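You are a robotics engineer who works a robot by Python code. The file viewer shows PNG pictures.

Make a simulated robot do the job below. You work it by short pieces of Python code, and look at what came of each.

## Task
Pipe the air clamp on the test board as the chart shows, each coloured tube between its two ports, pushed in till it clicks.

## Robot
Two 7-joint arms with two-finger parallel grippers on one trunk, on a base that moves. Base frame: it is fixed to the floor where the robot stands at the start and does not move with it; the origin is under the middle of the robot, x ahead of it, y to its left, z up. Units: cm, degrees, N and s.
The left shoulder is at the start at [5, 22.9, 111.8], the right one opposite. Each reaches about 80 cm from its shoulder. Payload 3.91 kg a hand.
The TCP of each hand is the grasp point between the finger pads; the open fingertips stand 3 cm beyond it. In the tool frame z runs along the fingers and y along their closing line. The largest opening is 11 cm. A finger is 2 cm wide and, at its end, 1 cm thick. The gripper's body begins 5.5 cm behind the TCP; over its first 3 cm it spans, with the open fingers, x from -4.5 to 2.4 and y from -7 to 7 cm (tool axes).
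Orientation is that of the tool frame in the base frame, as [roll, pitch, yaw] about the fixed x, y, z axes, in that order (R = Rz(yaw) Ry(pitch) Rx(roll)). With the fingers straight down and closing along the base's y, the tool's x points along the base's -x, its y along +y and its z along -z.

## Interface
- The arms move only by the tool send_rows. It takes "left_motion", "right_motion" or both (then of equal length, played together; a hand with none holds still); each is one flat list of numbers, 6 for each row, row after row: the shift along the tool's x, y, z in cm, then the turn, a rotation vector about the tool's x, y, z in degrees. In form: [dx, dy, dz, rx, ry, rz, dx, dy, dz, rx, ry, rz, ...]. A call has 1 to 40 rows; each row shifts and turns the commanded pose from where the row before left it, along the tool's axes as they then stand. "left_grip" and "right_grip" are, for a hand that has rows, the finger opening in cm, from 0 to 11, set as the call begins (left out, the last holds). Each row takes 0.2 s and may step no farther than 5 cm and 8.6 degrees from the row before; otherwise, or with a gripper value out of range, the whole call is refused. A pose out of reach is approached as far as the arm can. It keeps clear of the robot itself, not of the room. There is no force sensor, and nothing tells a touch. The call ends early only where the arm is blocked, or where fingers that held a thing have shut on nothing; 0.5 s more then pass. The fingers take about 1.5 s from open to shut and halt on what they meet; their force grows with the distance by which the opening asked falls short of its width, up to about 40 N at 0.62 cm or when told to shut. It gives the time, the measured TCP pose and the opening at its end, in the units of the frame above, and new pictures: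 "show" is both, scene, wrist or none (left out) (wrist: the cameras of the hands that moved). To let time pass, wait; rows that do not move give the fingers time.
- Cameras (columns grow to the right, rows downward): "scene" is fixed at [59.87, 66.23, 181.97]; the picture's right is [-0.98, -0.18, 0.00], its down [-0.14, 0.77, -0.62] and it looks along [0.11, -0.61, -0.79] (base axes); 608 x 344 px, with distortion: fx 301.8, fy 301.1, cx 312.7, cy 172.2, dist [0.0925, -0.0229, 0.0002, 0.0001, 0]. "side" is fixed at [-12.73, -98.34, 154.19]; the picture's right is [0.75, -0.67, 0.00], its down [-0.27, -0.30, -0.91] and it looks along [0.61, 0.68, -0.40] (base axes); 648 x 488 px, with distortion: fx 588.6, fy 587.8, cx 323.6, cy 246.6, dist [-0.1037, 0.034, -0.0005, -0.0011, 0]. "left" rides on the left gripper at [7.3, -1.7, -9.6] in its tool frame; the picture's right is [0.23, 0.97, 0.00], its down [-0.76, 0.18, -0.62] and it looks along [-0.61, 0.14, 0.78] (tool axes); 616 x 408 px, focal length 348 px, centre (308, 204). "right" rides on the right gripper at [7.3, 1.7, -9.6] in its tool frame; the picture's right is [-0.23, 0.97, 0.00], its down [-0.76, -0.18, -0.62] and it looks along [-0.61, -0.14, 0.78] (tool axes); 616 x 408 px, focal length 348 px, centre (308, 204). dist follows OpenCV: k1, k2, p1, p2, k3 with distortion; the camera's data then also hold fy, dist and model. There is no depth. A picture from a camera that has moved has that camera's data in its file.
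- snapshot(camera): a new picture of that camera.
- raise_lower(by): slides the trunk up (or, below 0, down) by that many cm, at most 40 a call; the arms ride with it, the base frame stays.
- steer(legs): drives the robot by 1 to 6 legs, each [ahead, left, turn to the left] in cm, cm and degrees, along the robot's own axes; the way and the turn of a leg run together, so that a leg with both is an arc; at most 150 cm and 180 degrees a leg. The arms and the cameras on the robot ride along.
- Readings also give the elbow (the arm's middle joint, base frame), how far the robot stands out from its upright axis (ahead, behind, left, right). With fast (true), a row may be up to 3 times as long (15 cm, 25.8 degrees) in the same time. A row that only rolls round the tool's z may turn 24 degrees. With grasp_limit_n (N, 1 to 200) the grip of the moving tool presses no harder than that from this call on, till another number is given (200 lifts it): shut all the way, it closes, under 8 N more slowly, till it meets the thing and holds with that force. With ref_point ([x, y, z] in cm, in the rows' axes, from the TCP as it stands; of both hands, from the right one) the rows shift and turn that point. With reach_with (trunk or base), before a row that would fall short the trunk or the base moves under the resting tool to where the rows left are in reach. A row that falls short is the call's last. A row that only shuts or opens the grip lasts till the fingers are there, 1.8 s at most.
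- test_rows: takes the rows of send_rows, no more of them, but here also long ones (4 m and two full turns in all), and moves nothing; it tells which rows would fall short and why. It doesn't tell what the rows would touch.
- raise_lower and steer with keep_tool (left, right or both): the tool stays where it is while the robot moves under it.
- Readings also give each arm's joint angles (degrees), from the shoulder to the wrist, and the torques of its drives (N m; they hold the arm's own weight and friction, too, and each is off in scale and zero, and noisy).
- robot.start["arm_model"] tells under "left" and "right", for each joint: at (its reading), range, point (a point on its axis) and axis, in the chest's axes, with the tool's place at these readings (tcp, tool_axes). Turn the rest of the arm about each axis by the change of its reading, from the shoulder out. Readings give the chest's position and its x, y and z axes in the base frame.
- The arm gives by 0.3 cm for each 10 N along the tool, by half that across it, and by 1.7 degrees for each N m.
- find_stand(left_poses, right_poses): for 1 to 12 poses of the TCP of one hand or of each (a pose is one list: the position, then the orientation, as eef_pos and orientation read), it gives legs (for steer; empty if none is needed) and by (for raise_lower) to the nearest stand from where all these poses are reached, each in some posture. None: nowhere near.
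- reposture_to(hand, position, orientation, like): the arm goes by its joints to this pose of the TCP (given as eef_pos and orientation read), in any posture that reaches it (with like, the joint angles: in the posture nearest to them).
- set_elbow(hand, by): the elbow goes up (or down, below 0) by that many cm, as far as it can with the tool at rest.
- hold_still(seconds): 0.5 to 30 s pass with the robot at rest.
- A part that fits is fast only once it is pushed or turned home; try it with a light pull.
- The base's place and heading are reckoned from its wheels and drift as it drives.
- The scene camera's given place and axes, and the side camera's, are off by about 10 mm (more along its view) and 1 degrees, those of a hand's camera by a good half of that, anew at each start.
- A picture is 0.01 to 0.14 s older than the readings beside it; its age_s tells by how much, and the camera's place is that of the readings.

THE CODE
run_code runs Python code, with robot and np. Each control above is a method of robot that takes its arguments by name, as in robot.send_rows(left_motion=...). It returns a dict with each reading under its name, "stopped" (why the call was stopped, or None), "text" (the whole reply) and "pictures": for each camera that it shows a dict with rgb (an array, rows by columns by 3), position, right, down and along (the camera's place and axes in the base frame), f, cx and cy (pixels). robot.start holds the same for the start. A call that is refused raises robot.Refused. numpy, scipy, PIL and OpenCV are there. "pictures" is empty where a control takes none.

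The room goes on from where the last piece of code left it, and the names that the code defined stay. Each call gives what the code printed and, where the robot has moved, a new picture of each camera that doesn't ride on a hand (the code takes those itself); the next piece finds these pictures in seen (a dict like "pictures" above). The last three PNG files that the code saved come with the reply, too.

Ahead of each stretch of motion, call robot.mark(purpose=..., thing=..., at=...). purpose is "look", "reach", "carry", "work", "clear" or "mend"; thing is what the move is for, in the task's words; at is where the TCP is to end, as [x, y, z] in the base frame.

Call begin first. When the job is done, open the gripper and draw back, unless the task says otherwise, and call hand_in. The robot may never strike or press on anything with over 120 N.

Request:
begin()

```text
The code runs in /workdir/runs/start0.
t: 0.0
left_eef_pos: [41.46, 3.13, 126.23]
left_orientation: [-179.9, 0.0, -180.0]
left_gripper_width: 11.01
left_joint angles: [129.3, 10.5, -84.5, 66.0, -57.0, 115.2, -115.0]
left_joint torques: [14.0, 0.57, 5.51, -2.02, -0.04, 0.09, 0.11]
left_elbow: [28.63, 26.71, 131.46]
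right_eef_pos: [35.99, -31.84, 121.64]
right_orientation: [179.8, -0.1, -179.9]
right_gripper_width: 10.99
right_joint angles: [-14.3, 128.4, 44.3, 97.4, -48.1, 105.8, -146.6]
right_joint torques: [6.64, 7.26, 4.75, -3.16, 0.06, 0.03, 0.06]
right_elbow: [11.43, -46.36, 131.06]
trunk travel left (down, up): [-33.8, 16.5]
robot x, y, heading: [-0.15, -0.14, -0.2]
stands out: [46.1, 29.5, 33.1, 53.7]
chest position: [0.02, -0.03, 111.7]
chest axes: [[1.0, 0.0, 0.0], [0.0, 1.0, 0.0], [0.0, 0.0, 1.0]]
at 0 s; pictures: scene, side
```

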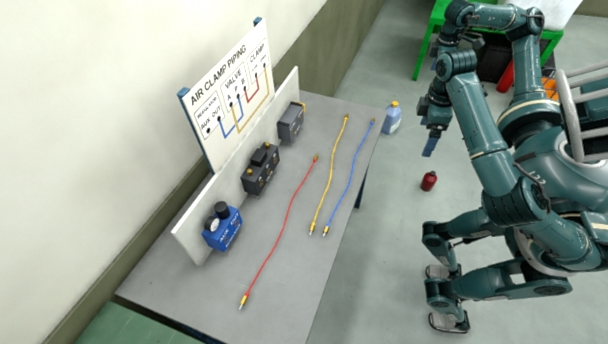

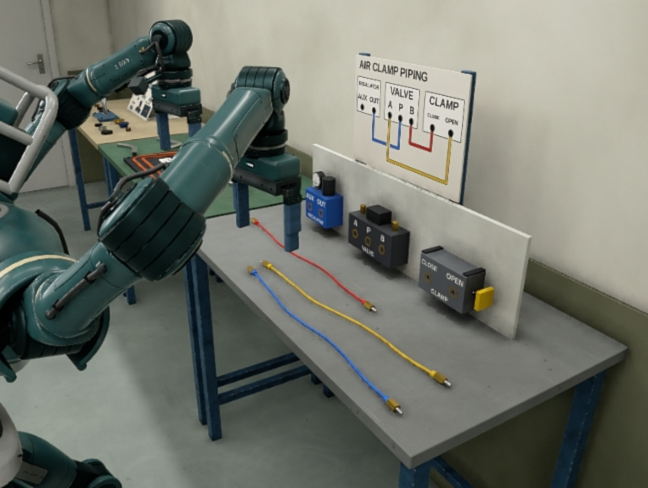

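```python
import cv2, json
from PIL import Image
print(robot.start.keys())
print(robot.start['text'])
print(robot.start['arm_model'])
P={}
for c in ['scene','side','left','right']:
    r=robot.snapshot(camera=c)
    p=r['pictures'][c]; P[c]=p
    print(c,{k:v for k,v in p.items() if k!='rgb'})
def up(p,name,box=None,s=3):
    im=p['rgb']
    if box: im=im[box[1]:box[3],box[0]:box[2]]
    im=cv2.resize(im,None,fx=s,fy=s,interpolation=cv2.INTER_CUBIC)
    Image.fromarray(im).save(name)
up(P['side'],'a.png',(230,40,550,430),4)
up(P['left'],'b.png',None,2)
up(P['right'],'c.png',None,2)
```

```text
dict_keys(['stopped', 'text', 't', 'left_eef_pos', 'left_orientation', 'left_gripper_width', 'left_joint angles', 'left_joint torques', 'left_elbow', 'right_eef_pos', 'right_orientation', 'right_gripper_width', 'right_joint angles', 'right_joint torques', 'right_elbow', 'trunk travel left (down, up)', 'robot x, y, heading', 'stands out', 'chest position', 'chest axes', 'pictures', 'arm_model'])
t: 0.0
left_eef_pos: [41.46, 3.13, 126.23]
left_orientation: [-179.9, 0.0, -180.0]
left_gripper_width: 11.01
left_joint angles: [129.3, 10.5, -84.5, 66.0, -57.0, 115.2, -115.0]
left_joint torques: [14.0, 0.57, 5.51, -2.02, -0.04, 0.09, 0.11]
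left_elbow: [28.63, 26.71, 131.46]
right_eef_pos: [35.99, -31.84, 121.64]
right_orientation: [179.8, -0.1, -179.9]
right_gripper_width: 10.99
right_joint angles: [-14.3, 128.4, 44.3, 97.4, -48.1, 105.8, -146.6]
right_joint torques: [6.64, 7.26, 4.75, -3.16, 0.06, 0.03, 0.06]
right_elbow: [11.43, -46.36, 131.06]
trunk travel left (down, up): [-33.8, 16.5]
robot x, y, heading: [-0.15, -0.14, -0.2]
stands out: [46.1, 29.5, 33.1, 53.7]
chest position: [0.02, -0.03, 111.7]
chest axes: [[1.0, 0.0, 0.0], [0.0, 1.0, 0.0], [0.0, 0.0, 1.0]]
{'left': {'at': [129.31, 10.51, -84.54, 66.03, -57.03, 115.16, -114.97], 'range': [[-66.0, 170.0], [-23.0, 147.0], [-147.0, 147.0], [2.0, 144.0], [-164.0, 164.0], [-115.0, 115.0], [-172.0, 172.0]], 'point': [[5.0, 16.46, 0.0], [5.0, 22.9, 0.0], [12.08, 24.6, 5.79], [28.74, 26.59, 19.69], [33.74, 19.85, 24.76], [41.54, 3.11, 33.43], [41.54, 3.11, 27.93]], 'axis': [[0.0, -1.0, 0.0], [-0.6335, 0.0, 0.7737], [-0.7608, -0.1823, -0.6229], [0.6441, -0.0936, -0.7592], [-0.3823, 0.8203, -0.4254], [0.9064, 0.4224, 0.0], [-0.0001, 0.0002, 1.0]], 'slides': [False, False, False, False, False, False, False], 'tcp': [41.54, 3.11, 14.43], 'tool_axes': [[-1.0, -0.0002, -0.0001], [-0.0002, 1.0, -0.0002], [0.0001, -0.0002, -1.0]]}, 'right': {'at': [-14.35, 128.38, 44.3, 97.41, -48.06, 105.83, -146.56], 'range': [[-66.0, 170.0], [-23.0, 147.0], [-147.0, 147.0], [2.0, 144.0], [-164.0, 164.0], [-115.0, 115.0], [-172.0, 172.0]], 'point': [[5.0, -16.46, 0.0], [5.0, -22.9, 0.0], [6.43, -30.19, 5.59], [11.43, -46.33, 19.35], [19.65, -42.68, 23.25], [36.01, -31.84, 28.81], [36.01, -31.84, 23.31]], 'axis': [[0.0, -1.0, 0.0], [-0.9688, 0.0, 0.2478], [0.1539, -0.7839, 0.6015], [-0.5376, 0.4444, 0.7166], [0.8023, 0.5311, 0.2725], [-0.5523, 0.8336, 0.0013], [-0.0009, 0.001, -1.0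]], 'slides': [False, False, False, False, False, False, False], 'tcp': [36.0, -31.82, 9.81], 'tool_axes': [[-1.0, -0.0015, 0.0009], [-0.0015, 1.0, 0.001], [-0.0009, 0.001, -1.0]]}}
scene {'position': array([ 59.87,  66.23, 181.97]), 'right': array([-0.9836, -0.1805,  0.    ]), 'down': array([-0.1418,  0.7727, -0.6187]), 'along': array([ 0.1117, -0.6085, -0.7856]), 'f': 301.8, 'cx': 312.7, 'cy': 172.2, 'fy': 301.1, 'dist': array([ 0.0925, -0.0229,  0.0002,  0.0001,  0.    ]), 'model': 'radial', 'age_s': 0.052}
side {'position': array([-12.73, -98.34, 154.19]), 'right': array([ 0.7463, -0.6656,  0.    ]), 'down': array([-0.269 , -0.3016, -0.9147]), 'along': array([ 0.6089,  0.6826, -0.4041]), 'f': 588.6, 'cx': 323.6, 'cy': 246.6, 'fy': 587.8, 'dist': array([-0.1037,  0.034 , -0.0005, -0.0011,  0.    ]), 'model': 'radial', 'age_s': 0.037}
left {'position': array([ 34.29,   1.41, 135.89]), 'right': array([-2.281e-01,  9.736e-01, -5.000e-04]), 'down': array([0.7619, 0.1788, 0.6224]), 'along': array([ 0.6062,  0.1416, -0.7826]), 'f': 347.7, 'cx': 308.0, 'cy': 204.0, 'age_s': 0.039}
right {'position': array([ 28.79, -30.25, 131.04]), 'right': array([ 2.263e-01,  9.741e-01, -2.000e-04]), 'down': array([ 0.7627, -0.177 ,  0.622 ]), 'along': array([ 0.6058, -0.141 , -0.783 ]), 'f': 347.7, 'cx': 308.0, 'cy': 204.0, 'age_s': 0.029}
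at 0 s; pictures: a.png, b.png, c.png
```

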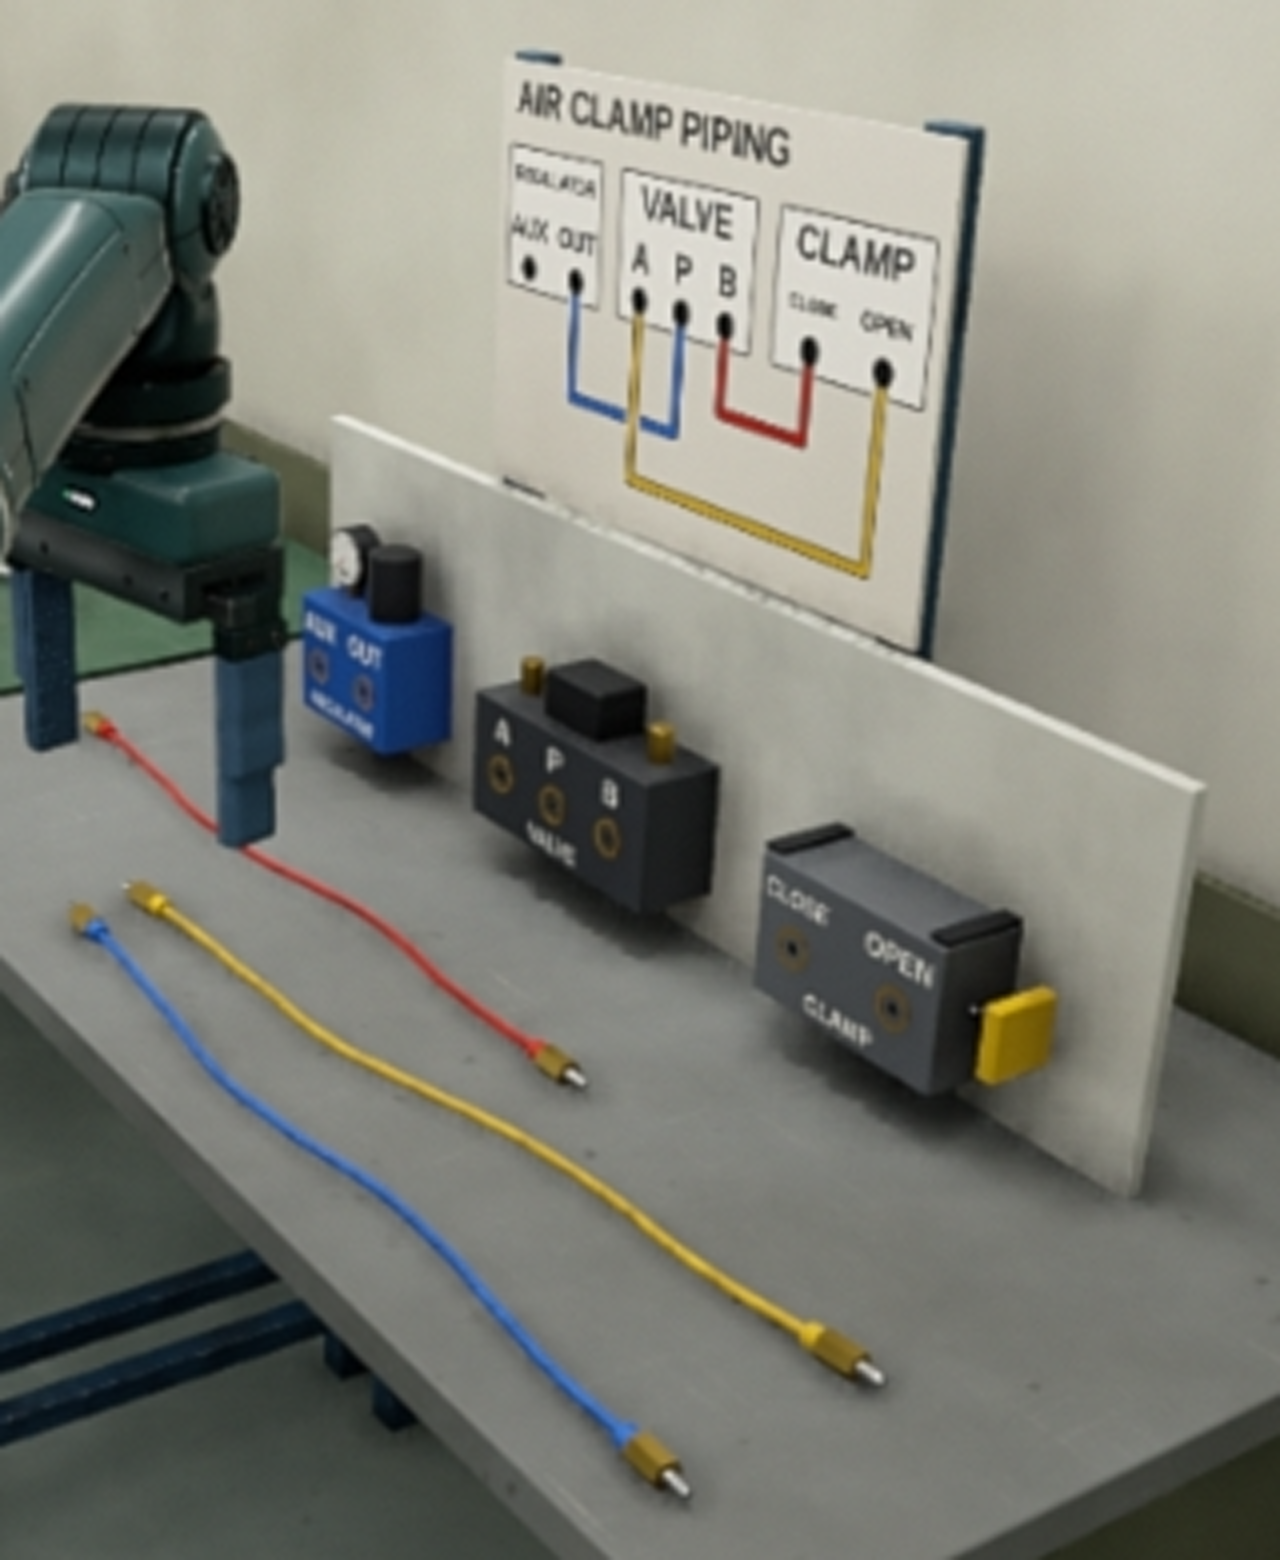

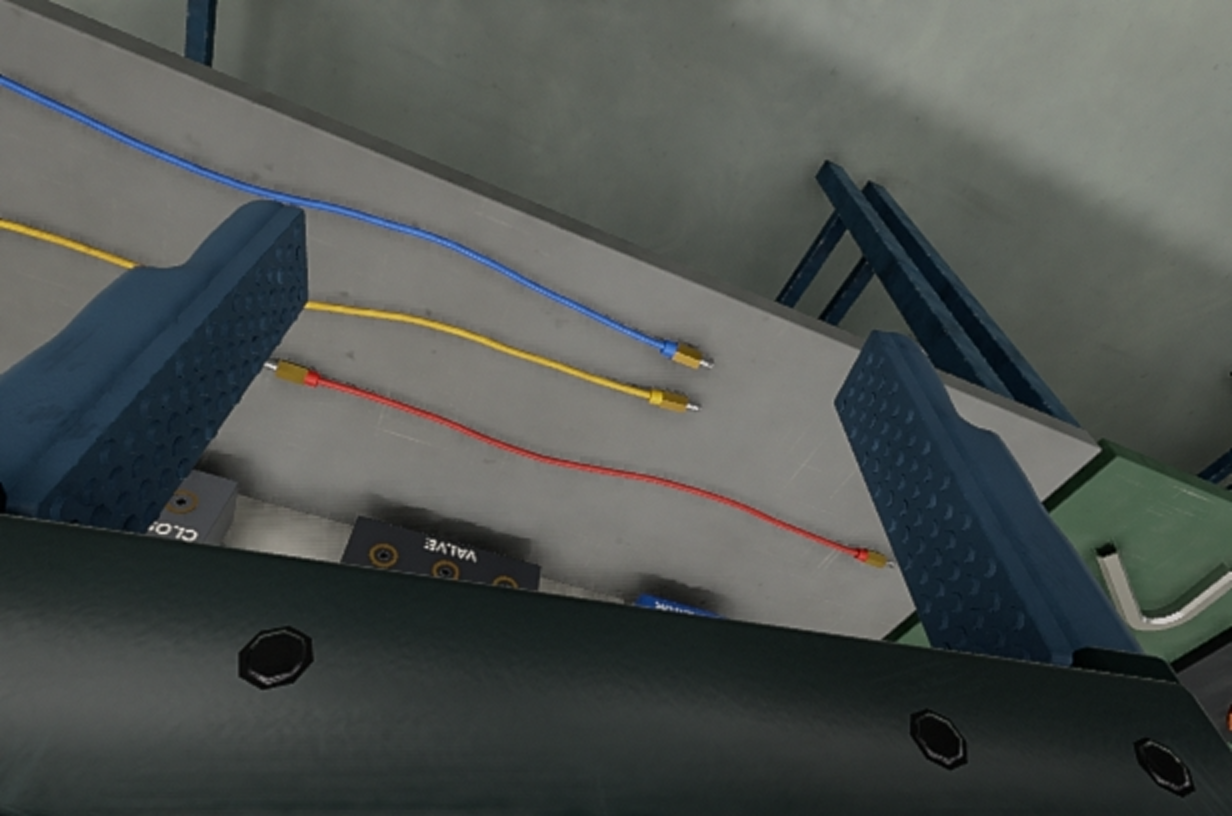

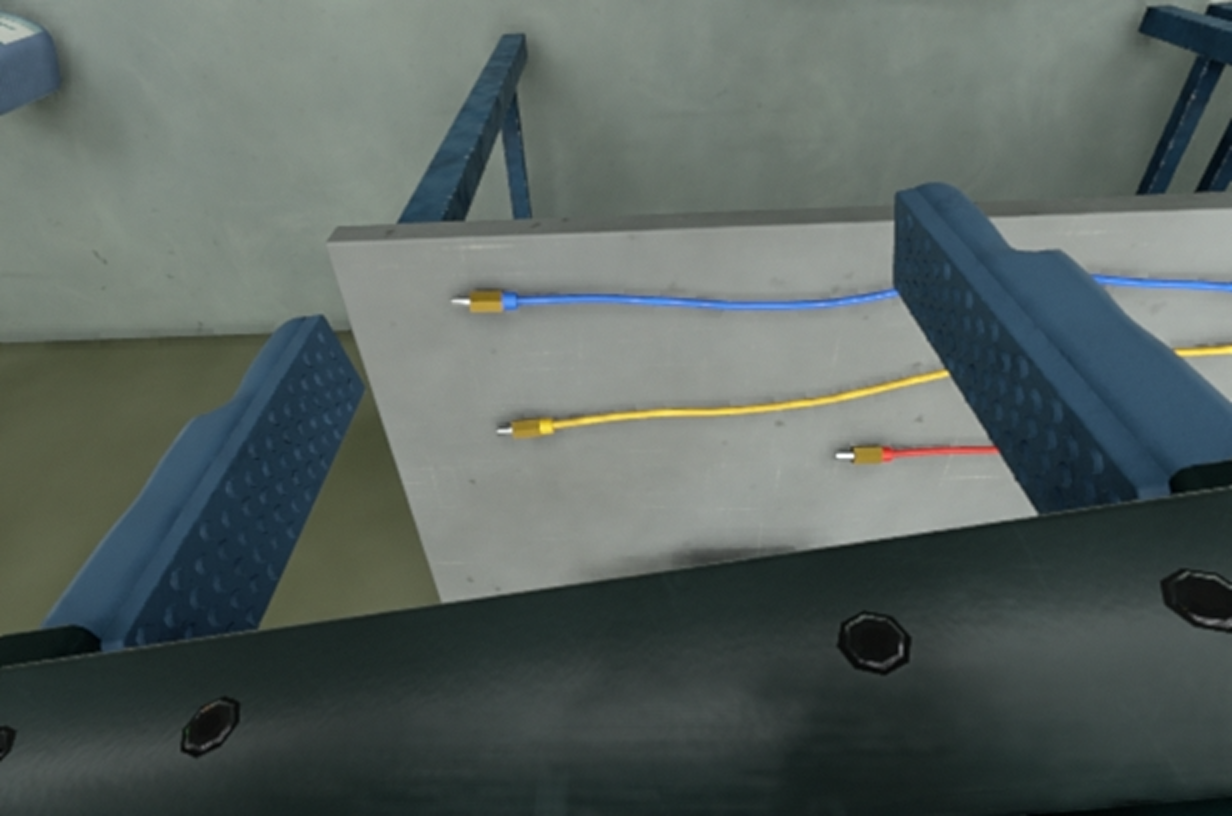

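```python
from scipy.spatial.transform import Rotation as Rot
from PIL import ImageDraw
def Kd(p):
    K=np.array([[p['f'],0,p['cx']],[0,p.get('fy',p['f']),p['cy']],[0,0,1.]])
    return K,np.array(p.get('dist',np.zeros(5)),float)
def Rc(p): return np.array([p['right'],p['down'],p['along']]).T
def ray(p,uv):
    K,d=Kd(p)
    n=cv2.undistortPoints(np.array([[uv]],float),K,d)[0,0]
    v=Rc(p)@np.array([n[0],n[1],1]); return np.array(p['position'],float),v/np.linalg.norm(v)
def proj(p,X):
    K,d=Kd(p); X=np.atleast_2d(np.array(X,float))
    Y=(X-p['position'])@Rc(p)
    return cv2.projectPoints(Y,np.zeros(3),np.zeros(3),K,d)[0][:,0]
def tri(obs):
    A=np.zeros((3,3));b=np.zeros(3)
    for p,uv in obs:
        o,v=ray(p,uv);M=np.eye(3)-np.outer(v,v);A+=M;b+=M@o
    X=np.linalg.solve(A,b)
    return X,[np.round(proj(p,X)[0]-uv,1) for p,uv in obs]
def onz(p,uv,z):
    o,v=ray(p,uv);return o+v*(z-o[2])/v[2]
def crop(p,box,s=8,step=10,pts=None):
    im=p['rgb'] if isinstance(p,dict) else p
    x0,y0,x1,y1=[int(b) for b in box]
    M=np.array([[s,0,-x0*s+ (s-1)/2],[0,s,-y0*s+(s-1)/2]],float)
    o=cv2.warpAffine(im,M,((x1-x0)*s,(y1-y0)*s),flags=cv2.INTER_CUBIC)
    I=Image.fromarray(o);D=ImageDraw.Draw(I)
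    for x in range(-(-x0//step)*step,x1,step):
        X=(x-x0)*s+(s-1)/2;D.line([X,0,X,8],fill=(255,255,0));D.text((X+2,8),str(x),fill=(255,0,255))
        for y in range(-(-y0//step)*step,y1,step):
            Y=(y-y0)*s+(s-1)/2;D.ellipse([X-1,Y-1,X+1,Y+1],fill=(0,255,255))
    for y in range(-(-y0//step)*step,y1,step):
        Y=(y-y0)*s+(s-1)/2;D.line([0,Y,8,Y],fill=(255,255,0));D.text((10,Y-4),str(y),fill=(255,0,255))
    if pts is not None:
        for u,v in pts:
            X=(u-x0)*s+(s-1)/2;Y=(v-y0)*s+(s-1)/2
            D.line([X-4,Y,X+4,Y],fill=(0,255,0));D.line([X,Y-4,X,Y+4],fill=(0,255,0))
    return I
def tile(ims,n):
    w=max(i.width for i in ims);h=max(i.height for i in ims)
    O=Image.new('RGB',(w*n,h*(-(-len(ims)//n))))
    for k,i in enumerate(ims):O.paste(i,((k%n)*w,(k//n)*h))
    return O
crop(P['scene'],(160,0,400,320),5,20).save('a.png')
crop(P['side'],(295,160,505,330),7).save('b.png')
crop(P['left'],(60,160,460,320),4,20).save('c.png')
```

```text
at 0 s; pictures: a.png, b.png, c.png
```

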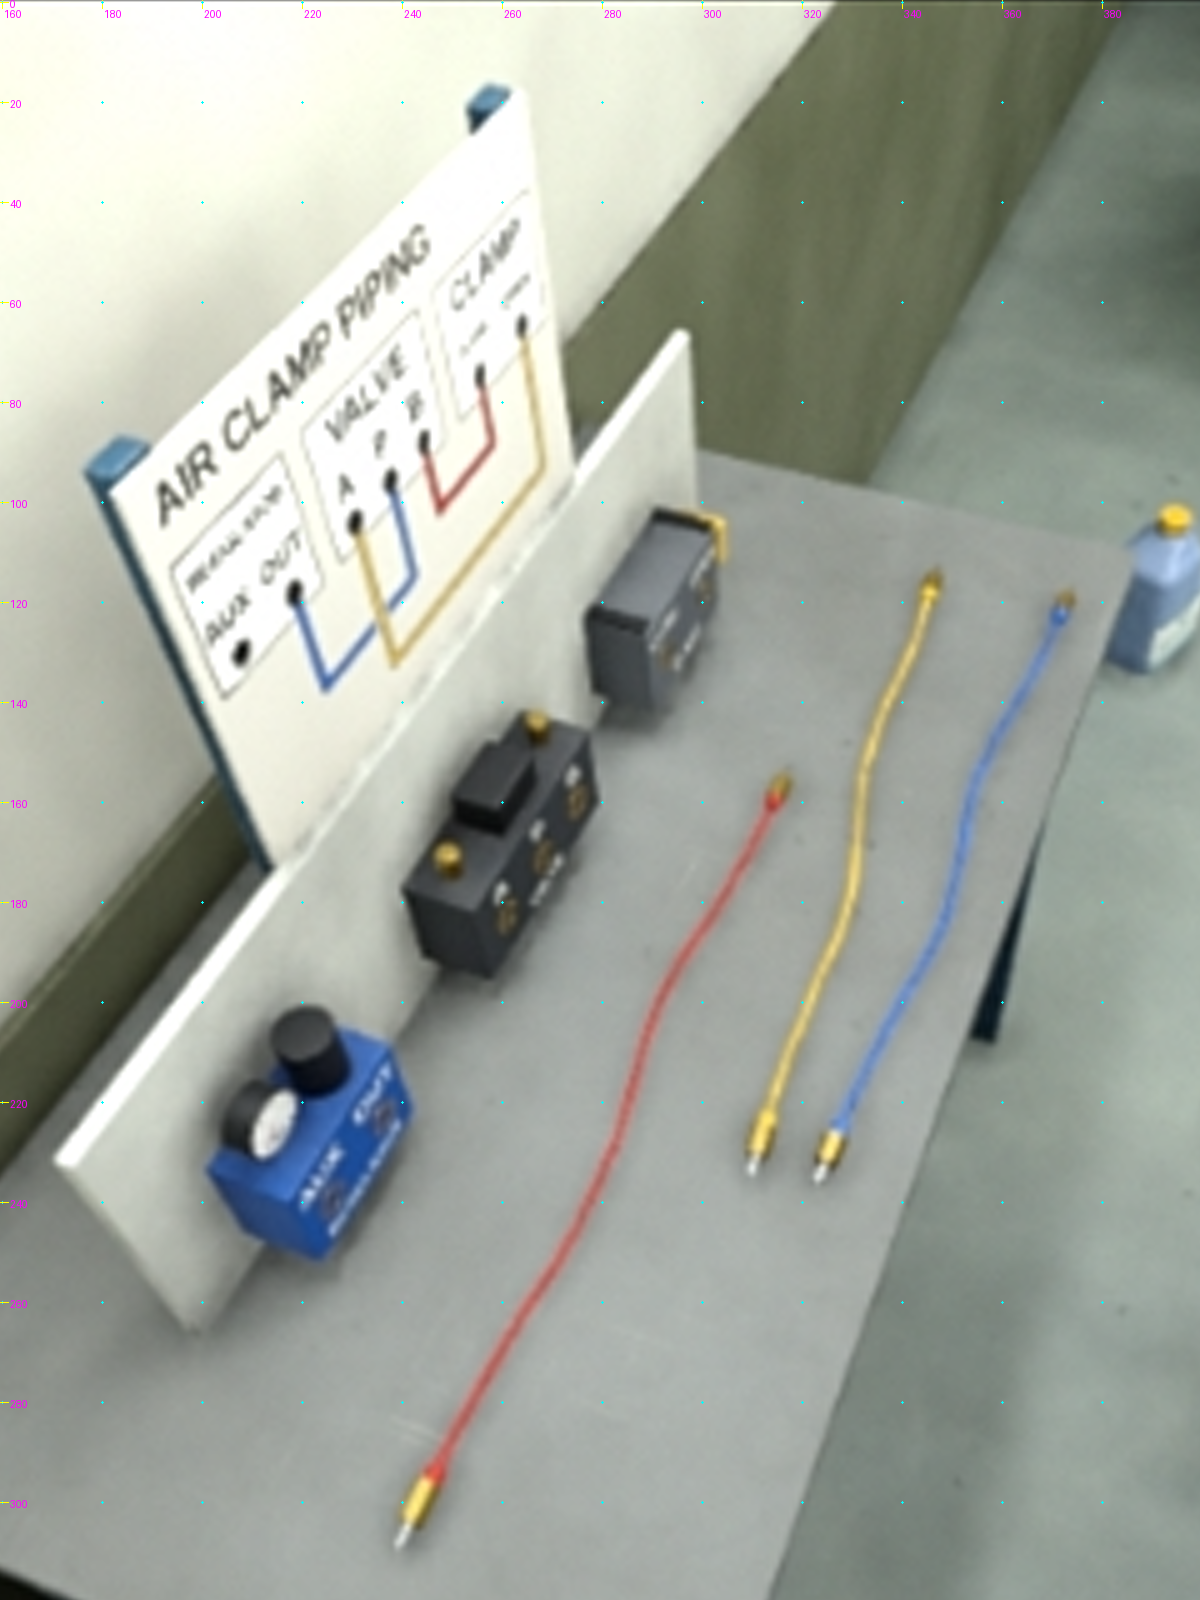

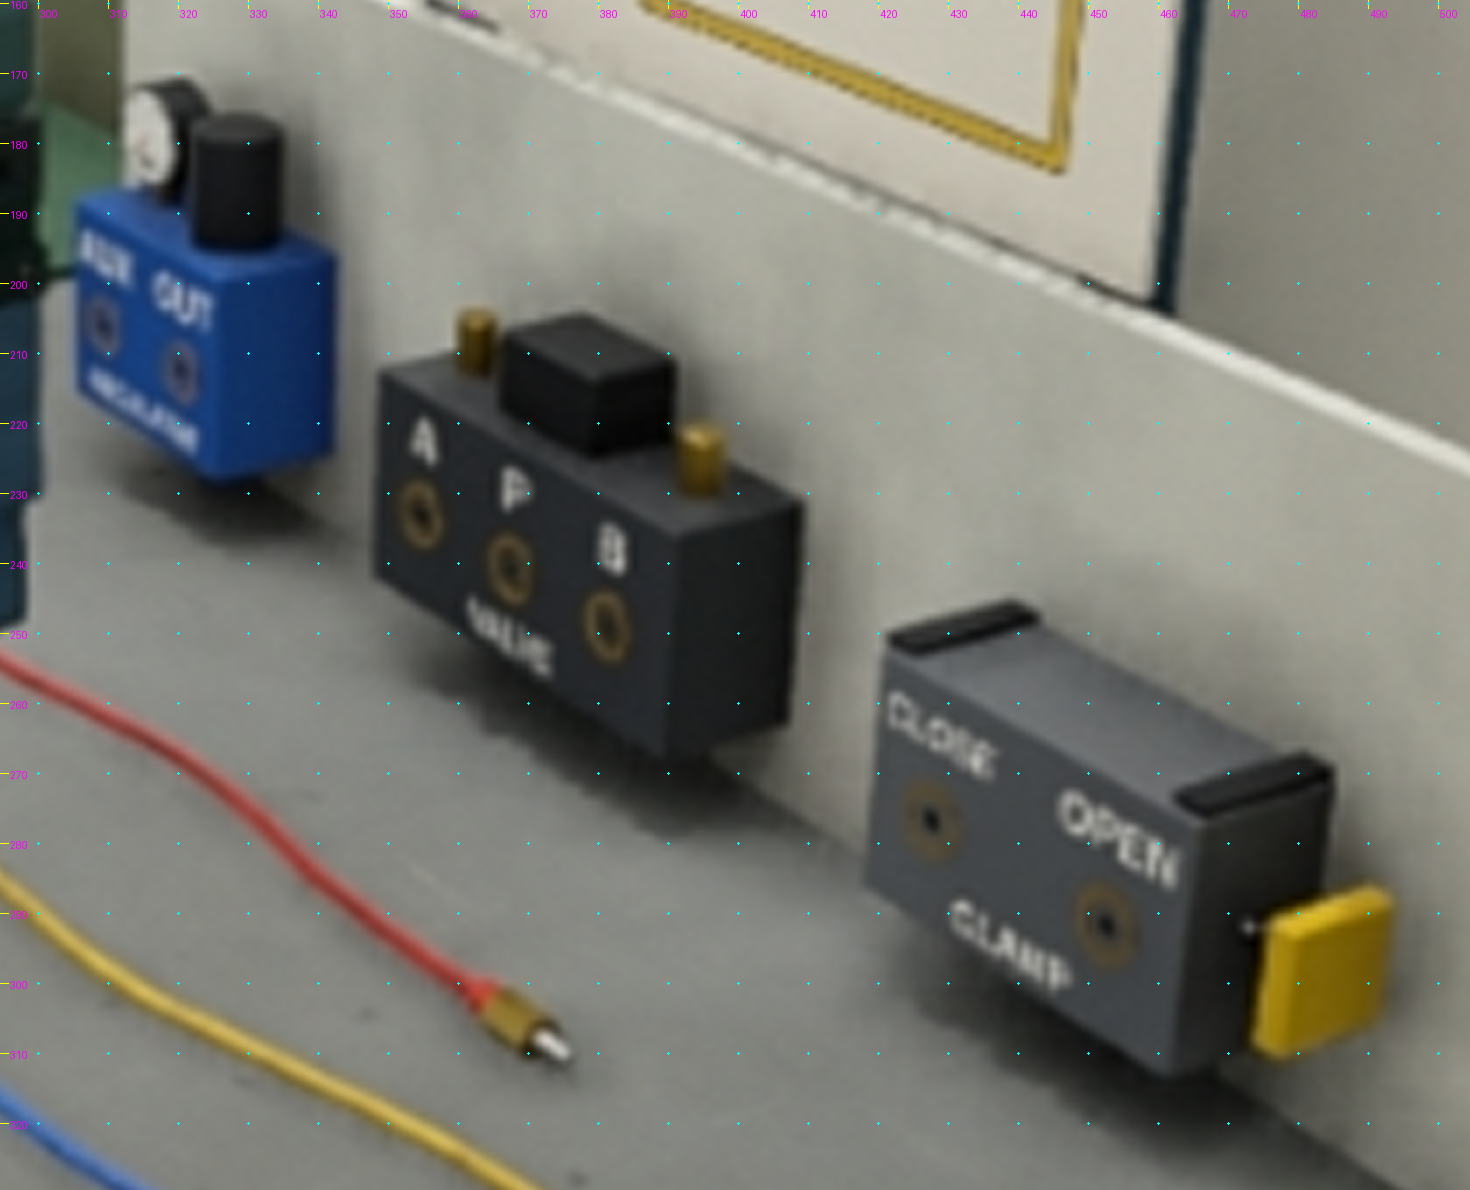

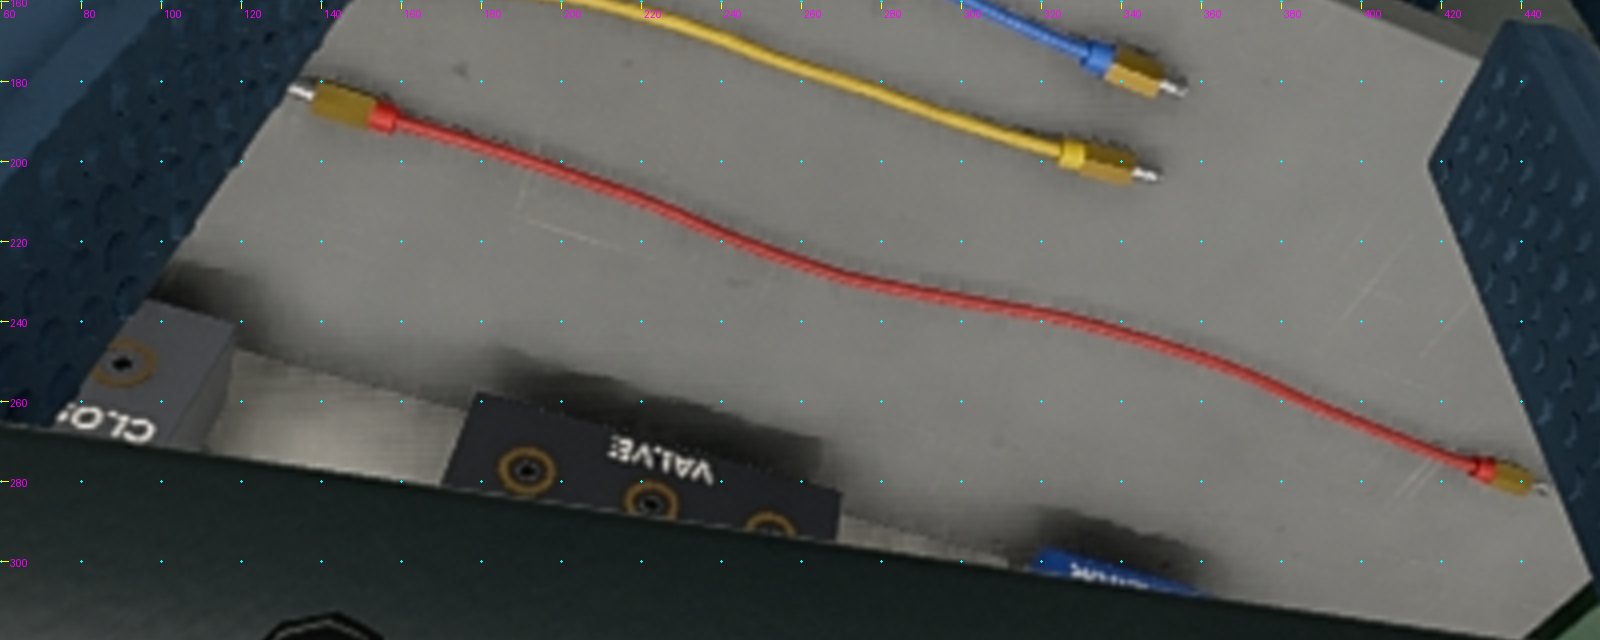

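```python
def C(p,u,v,r=15,s=12,step=5,pts=None): return crop(p,(int(u)-r,int(v)-r,int(u)+r,int(v)+r),s,step,pts)
tile([C(P['side'],*x) for x in [(254,221),(266,264),(251,270),(368,306),(440,378),(394,406)]]+[C(P['scene'],*x) for x in [(243,300),(312,227),(325,229),(316,157),(346,115),(372,120)]],4).save('a.png')
tile([C(P['left'],*x,r=20,s=10) for x in [(437,279),(336,201),(343,178),(145,186)]]+[C(P['right'],*x,r=20,s=10) for x in [(433,228),(263,214),(243,151)]],4).save('b.png')
```

```text
at 0 s; pictures: a.png, b.png
```

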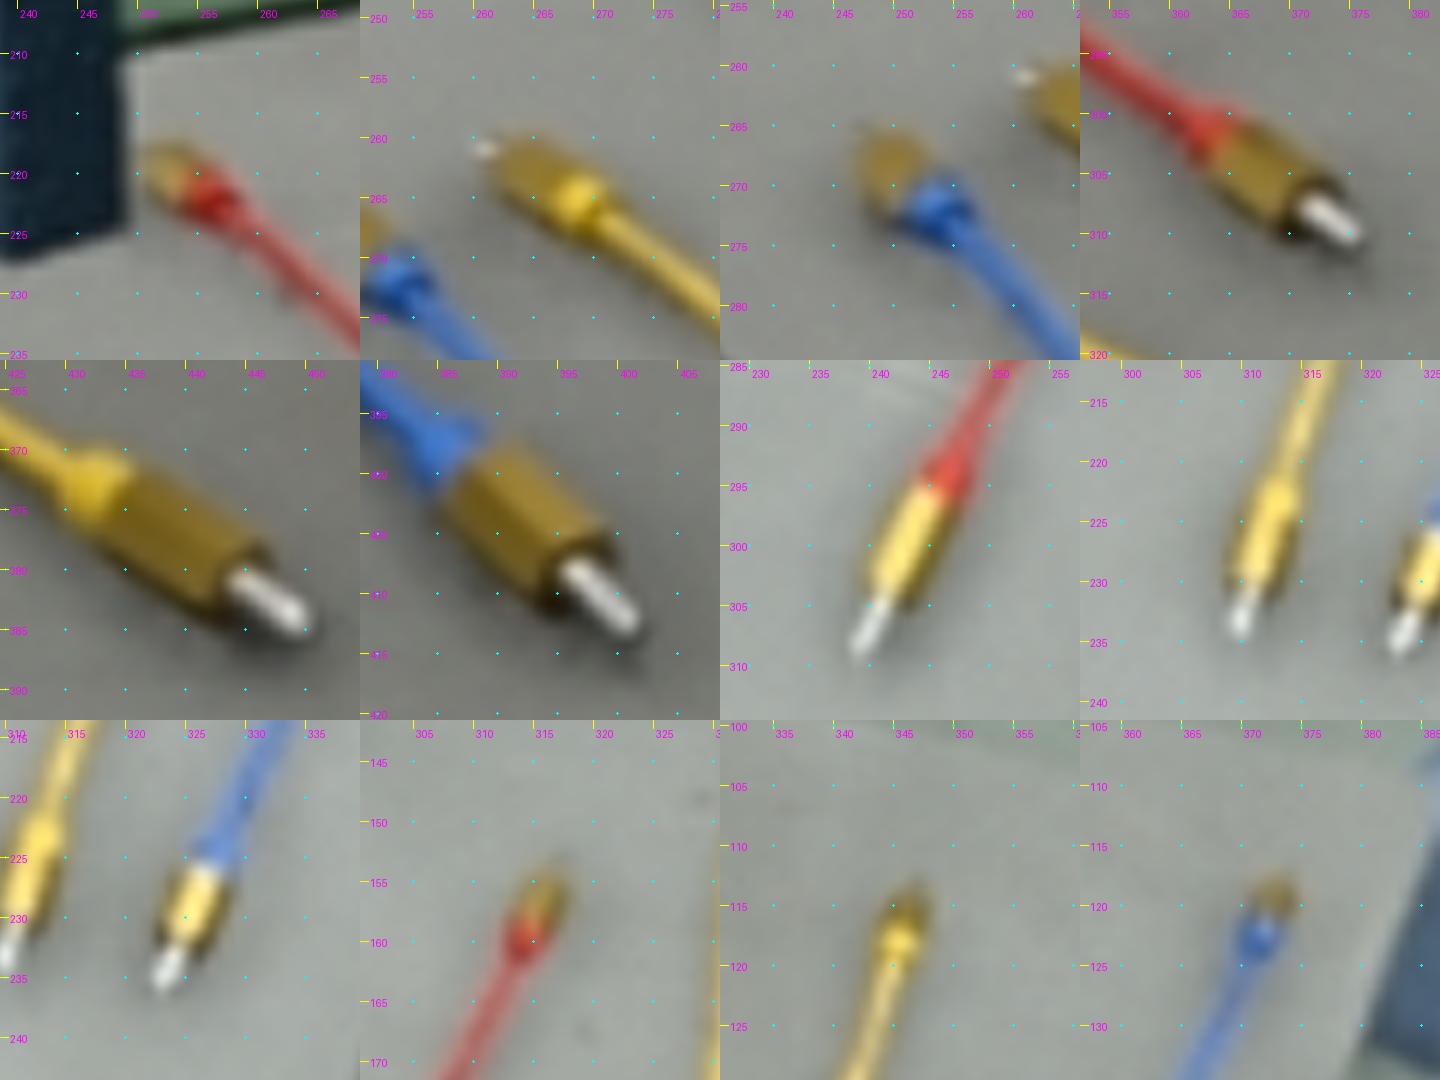

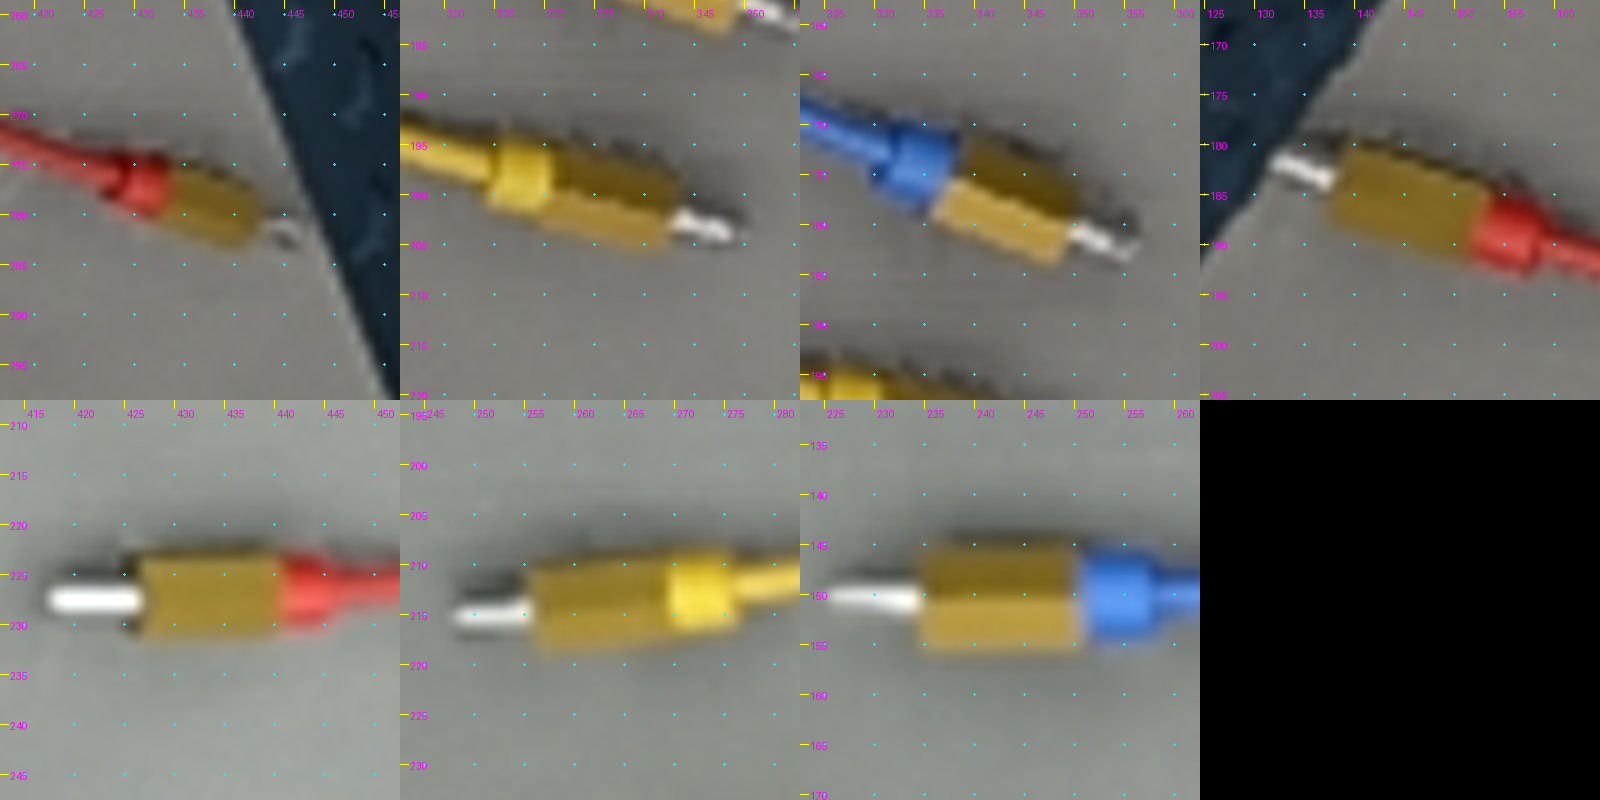

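```python
from scipy.optimize import least_squares
IM={'scene0':('scene',P['scene']),'side0':('side',P['side']),'L0':('left',P['left']),'R0':('right',P['right'])}
OBS=[]
def add(im,d,s=0.6):
    global OBS
    OBS=[o for o in OBS if not(o[0]==im and o[1] in d)]
    for k,v in d.items():OBS.append((im,k,np.array(v,float),s))
add('side0',dict(rLc=(256,222),yLc=(268.7,265.5),bLc=(253.4,271.8),rRc=(363.3,301.8),yRc=(432.6,373.2),bRc=(385.6,398.4),rRt=(375.3,310),yRt=(449.6,384.3),bRt=(401,412.8),
  AUX=(309.4,206),OUT=(320.3,212.6),A=(354.7,233),P=(367.5,240.9),B=(381.1,249),CLOSE=(427.6,276.7),OPEN=(452.6,291.7)))
add('scene0',dict(rLc=(246.5,294.5),yLc=(313.1,223.3),bLc=(327.4,224.7),rRc=(314.2,160),yRc=(345.5,118),bRc=(371.4,122.6),rLt=(239,309.2),yLt=(309.8,234.5),bLt=(323,236),
  AUX=(226,239.5),OUT=(236,223),A=(261,182.6),P=(268,170.8),B=(275,159.6),CLOSE=(293,130),OPEN=(300.3,117.5)),0.8)
add('L0',dict(rLc=(431,277),yLc=(327.7,198.3),bLc=(334.6,174.3),rRc=(155.4,189.1),rLt=(447,282.3),yLt=(350.1,203.4),bLt=(356.2,182),B=(191.3,277.2),P=(222.4,285.7),CLOSE=(90.2,250.5)))
add('R0',dict(rRc=(443,226.7),yRc=(272.8,213),bRc=(254.3,150.2),rRt=(417.5,227.1),yRt=(248,214.6),bRt=(225.3,150.5)))
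def corr(p,c):
    q=dict(p);R=Rc(p);U,_,Vt=np.linalg.svd(R);R=U@Vt
    q['position']=np.array(p['position'])+R@c[:3];R=R@Rot.from_rotvec(np.radians(c[3:6])).as_matrix()
    q['right'],q['down'],q['along']=R.T;return q
CAL={c:np.zeros(6) for c in ['scene','side','left','right']}
SIG={'scene':[.7,.7,1.5,.7,.7,.7],'side':[.7,.7,1.5,.7,.7,.7],'left':[.35,.35,.6,.4,.4,.4],'right':[.35,.35,.6,.4,.4,.4]}
PT={}
def BA(extra=None,verbose=True):
    names=sorted({o[1] for o in OBS})
    names=[n for n in names if sum(o[1]==n for o in OBS)>1]
    for n in names:
        if n not in PT: PT[n]=tri([(IM[o[0]][1],o[2]) for o in OBS if o[1]==n])[0]
    cams=list(CAL)
    x0=np.concatenate([CAL[c] for c in cams]+[PT[n] for n in names])
    grp={}
    for o in OBS:
        if o[1] in names: grp.setdefault(o[0],[]).append(o)
    def un(x): return {c:x[6*i:6*i+6] for i,c in enumerate(cams)},{n:x[6*len(cams)+3*i:6*len(cams)+3*i+3] for i,n in enumerate(names)}
    def f(x):
        c,pt=un(x);r=[c[k]/SIG[k] for k in cams]
        for im,os in grp.items():
            q=corr(IM[im][1],c[IM[im][0]])
            r.append(((proj(q,[pt[o[1]] for o in os])-[o[2] for o in os])/np.array([o[3] for o in os])[:,None]).ravel())
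        if extra:r.append(np.array(extra(c,pt)))
        return np.concatenate(r)
    s=least_squares(f,x0,loss='soft_l1',f_scale=2);c,pt=un(s.x);CAL.update(c);PT.update(pt)
    sd=np.sqrt(np.diag(np.linalg.inv(s.jac.T@s.jac)));sc,sp=un(sd)
    if verbose:
        for k in cams:print(k,c[k].round(2),sc[k].round(2))
        for n in names:print(n,pt[n].round(2),sp[n].round(2),[(o[0],(proj(corr(IM[o[0]][1],c[IM[o[0]][0]]),pt[n])[0]-o[2]).round(1).tolist()) for o in OBS if o[1]==n])
def ex0(c,pt):
    z=np.array([pt[n][2] for n in pt if n[0] in 'ryb' and len(n)==3]);r=list((z-z.mean())/0.1)
    z=np.array([pt[n][2] for n in ['AUX','OUT','A','P','B','CLOSE','OPEN']]);r+=list((z-z.mean())/0.3)
    return r
np.set_printoptions(suppress=True,linewidth=200)
BA(ex0)
```

```text
scene [-0.06 -0.56 -0.08  0.34 -0.1   0.18] [0.62 0.64 0.99 0.31 0.33 0.35]
side [ 0.37  0.36  0.13 -0.37  0.35 -0.14] [0.56 0.58 1.04 0.23 0.24 0.31]
left [ 0.16 -0.25  0.09  0.51  0.07  0.17] [0.32 0.34 0.43 0.34 0.28 0.24]
right [ 0.08  0.19 -0.21 -0.3   0.08  0.03] [0.31 0.32 0.46 0.35 0.33 0.25]
A [91.13  3.61 92.53] [0.71 0.48 0.61] [('side0', [-0.1, 0.1]), ('scene0', [-0.1, -0.1])]
AUX [95.61 27.46 92.51] [0.77 0.58 0.62] [('side0', [-0.1, 0.1]), ('scene0', [-0.2, -0.2])]
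B [88.86 -8.17 92.53] [0.68 0.41 0.6 ] [('side0', [0.0, -0.0]), ('scene0', [-0.0, 0.1]), ('L0', [-0.0, -0.0])]
CLOSE [ 85.66 -25.67  92.47] [0.65 0.43 0.6 ] [('side0', [-0.1, -0.0]), ('scene0', [-0.3, 0.3]), ('L0', [-0.1, 0.0])]
OPEN [ 84.01 -34.03  92.54] [0.69 0.48 0.62] [('side0', [0.1, -0.0]), ('scene0', [0.1, 0.3])]
OUT [94.48 21.24 92.48] [0.75 0.55 0.62] [('side0', [-0.1, 0.0]), ('scene0', [-0.1, -0.2])]
P [90.05 -2.27 92.51] [0.69 0.42 0.61] [('side0', [0.1, -0.1]), ('scene0', [-0.0, -0.1]), ('L0', [0.1, -0.1])]
bLc [64.55 13.35 86.09] [0.51 0.42 0.61] [('side0', [0.0, -0.1]), ('scene0', [-0.0, 0.6]), ('L0', [-0.1, -0.1])]
bLt [65.3  17.48 86.05] [0.52 0.45 0.62] [('scene0', [0.5, -0.6]), ('L0', [0.1, 0.2])]
bRc [ 52.4  -43.72  86.11] [0.44 0.43 0.62] [('side0', [0.3, 0.2]), ('scene0', [0.1, -0.2]), ('R0', [0.2, -0.2])]
bRt [ 51.55 -48.03  86.05] [0.44 0.46 0.61] [('side0', [-0.2, -0.1]), ('R0', [-0.2, 0.1])]
rLc [85.35 40.91 86.08] [0.7  0.67 0.62] [('side0', [-0.1, -0.1]), ('scene0', [-0.1, 0.1]), ('L0', [-0.1, -0.1])]
rLt [86.2  45.15 86.08] [0.72 0.71 0.62] [('scene0', [-0.1, -0.0]), ('L0', [0.0, -0.0])]
rRc [ 74.57 -16.31  86.09] [0.57 0.38 0.61] [('side0', [0.3, -0.0]), ('scene0', [0.1, -0.2]), ('L0', [0.1, -0.0]), ('R0', [0.1, -0.2])]
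rRt [ 73.78 -20.71  86.07] [0.59 0.39 0.62] [('side0', [-0.3, 0.2]), ('R0', [-0.1, 0.3])]
yLc [69.71 13.57 86.1 ] [0.54 0.43 0.62] [('side0', [0.3, 0.1]), ('scene0', [-0.0, 0.2]), ('L0', [0.1, -0.1])]
yLt [70.   17.84 86.06] [0.55 0.46 0.62] [('scene0', [0.3, -0.3]), ('L0', [0.1, 0.1])]
yRc [ 64.71 -44.58  86.1 ] [0.52 0.46 0.62] [('side0', [0.2, -0.1]), ('scene0', [-0.2, 0.2]), ('R0', [0.0, -0.3])]
yRt [ 64.23 -48.88  86.07] [0.52 0.49 0.62] [('side0', [-0.2, 0.2]), ('R0', [-0.1, 0.3])]
at 0 s; pictures: none, as the robot has not moved
```

```python
def Q(n): return corr(IM[n][1],CAL[IM[n][0]])
ang=-np.arctan2(PT['AUX'][0]-PT['OPEN'][0],PT['AUX'][1]-PT['OPEN'][1]);print(np.degrees(ang))
RB=Rot.from_euler('z',ang).as_matrix()
def uv(X): return np.array(X)@RB
for n in PT:print(n,uv(PT[n]).round(2))
for im,p in [('side0',(411,457)),('side0',(627,346)),('R0',(163.5,121)),('R0',(440,110)),('scene0',(386,110)),('scene0',(313,319)),('L0',(550,222)),('side0',(513,339)),('scene0',(198,265.5))]:
    print(im,p,uv(onz(Q(im),p,85.35)).round(1))
for n,a,b in [('knob',(328.5,178),(220.5,206.5)),('gauge',(315.5,179),(214,224)),('boardtopR',(528.5,237),(297.5,66.5)),('boardtopL',(313,144.5),(173.5,232)),('vcornerL',(349,212.5),(254,180.5)),('silR',(394.7,221),(267,143.5)),('chartTL',(356,54),(182,97))]:
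    X,r=tri([(Q('side0'),a),(Q('scene0'),b)]);print(n,uv(X).round(1),r)
pts=[[x,y,z] for z in [0] for x in [0,10,20,30] for y in [-15,15]]
I=crop(P['scene'],(380,0,608,344),4,20,proj(Q('scene0'),[[x,0,85] for x in [0,10,20,30]]+[[x,15,50] for x in [0,10,20,30]]+pts));I.save('a.png')
crop(P['side'],(0,100,330,488),3,20,proj(Q('side0'),[[x,0,z] for x in [10,20,30] for z in [50,85,110]])).save('b.png')
```

```text
-10.685993552446451
A [88.88 20.44 92.53]
AUX [88.86 44.71 92.51]
B [88.83  8.45 92.53]
CLOSE [88.93 -9.34 92.47]
OPEN [ 88.86 -17.86  92.54]
OUT [88.91 38.39 92.48]
P [88.91 14.47 92.51]
bLc [60.96 25.09 86.09]
bLt [60.93 29.28 86.05]
bRc [ 59.6  -33.24  86.11]
bRt [ 59.56 -37.64  86.05]
rLc [76.29 56.03 86.08]
rLt [76.33 60.35 86.08]
rRc [76.3  -2.2  86.09]
rRt [76.34 -6.67 86.07]
yLc [65.98 26.26 86.1 ]
yLt [65.48 30.51 86.06]
yRc [ 71.85 -31.81  86.1 ]
yRt [ 72.18 -36.12  86.07]
side0 (411, 457) [ 54.9 -46.4  85.4]
side0 (627, 346) [114.  -46.   85.4]
R0 (163.5, 121) [ 54.8 -45.7  85.4]
R0 (440, 110) [54.8 -6.7 85.4]
scene0 (386, 110) [ 55.4 -45.2  85.4]
scene0 (313, 319) [55.  55.  85.4]
L0 (550, 222) [54.5 68.1 85.4]
side0 (513, 339) [ 95.2 -30.9  85.4]
scene0 (198, 265.5) [95.7 53.3 85.4]
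knob [ 91.9  39.  102.3] [array([-0.6,  0.4]), array([-0.4, -0.5])]
gauge [ 90.9  44.5 100.8] [array([ 0.1, -0. ]), array([0., 0.])]
boardtopR [ 94.9 -30.7 108.8] [array([-0.6,  0.6]), array([-0.2, -0.4])]
boardtopL [ 95.2  53.2 108.7] [array([ 0., -0.]), array([0., 0.])]
vcornerL [89.1 23.6 97.4] [array([ 0.3, -0.2]), array([0.2, 0.2])]
silR [91.8  7.5 99.8] [array([-0.3,  0.3]), array([-0.2, -0.2])]
chartTL [ 96.1  32.4 137.5] [array([ 0., -0.]), array([0., 0.])]
at 0 s; pictures: a.png, b.png
```

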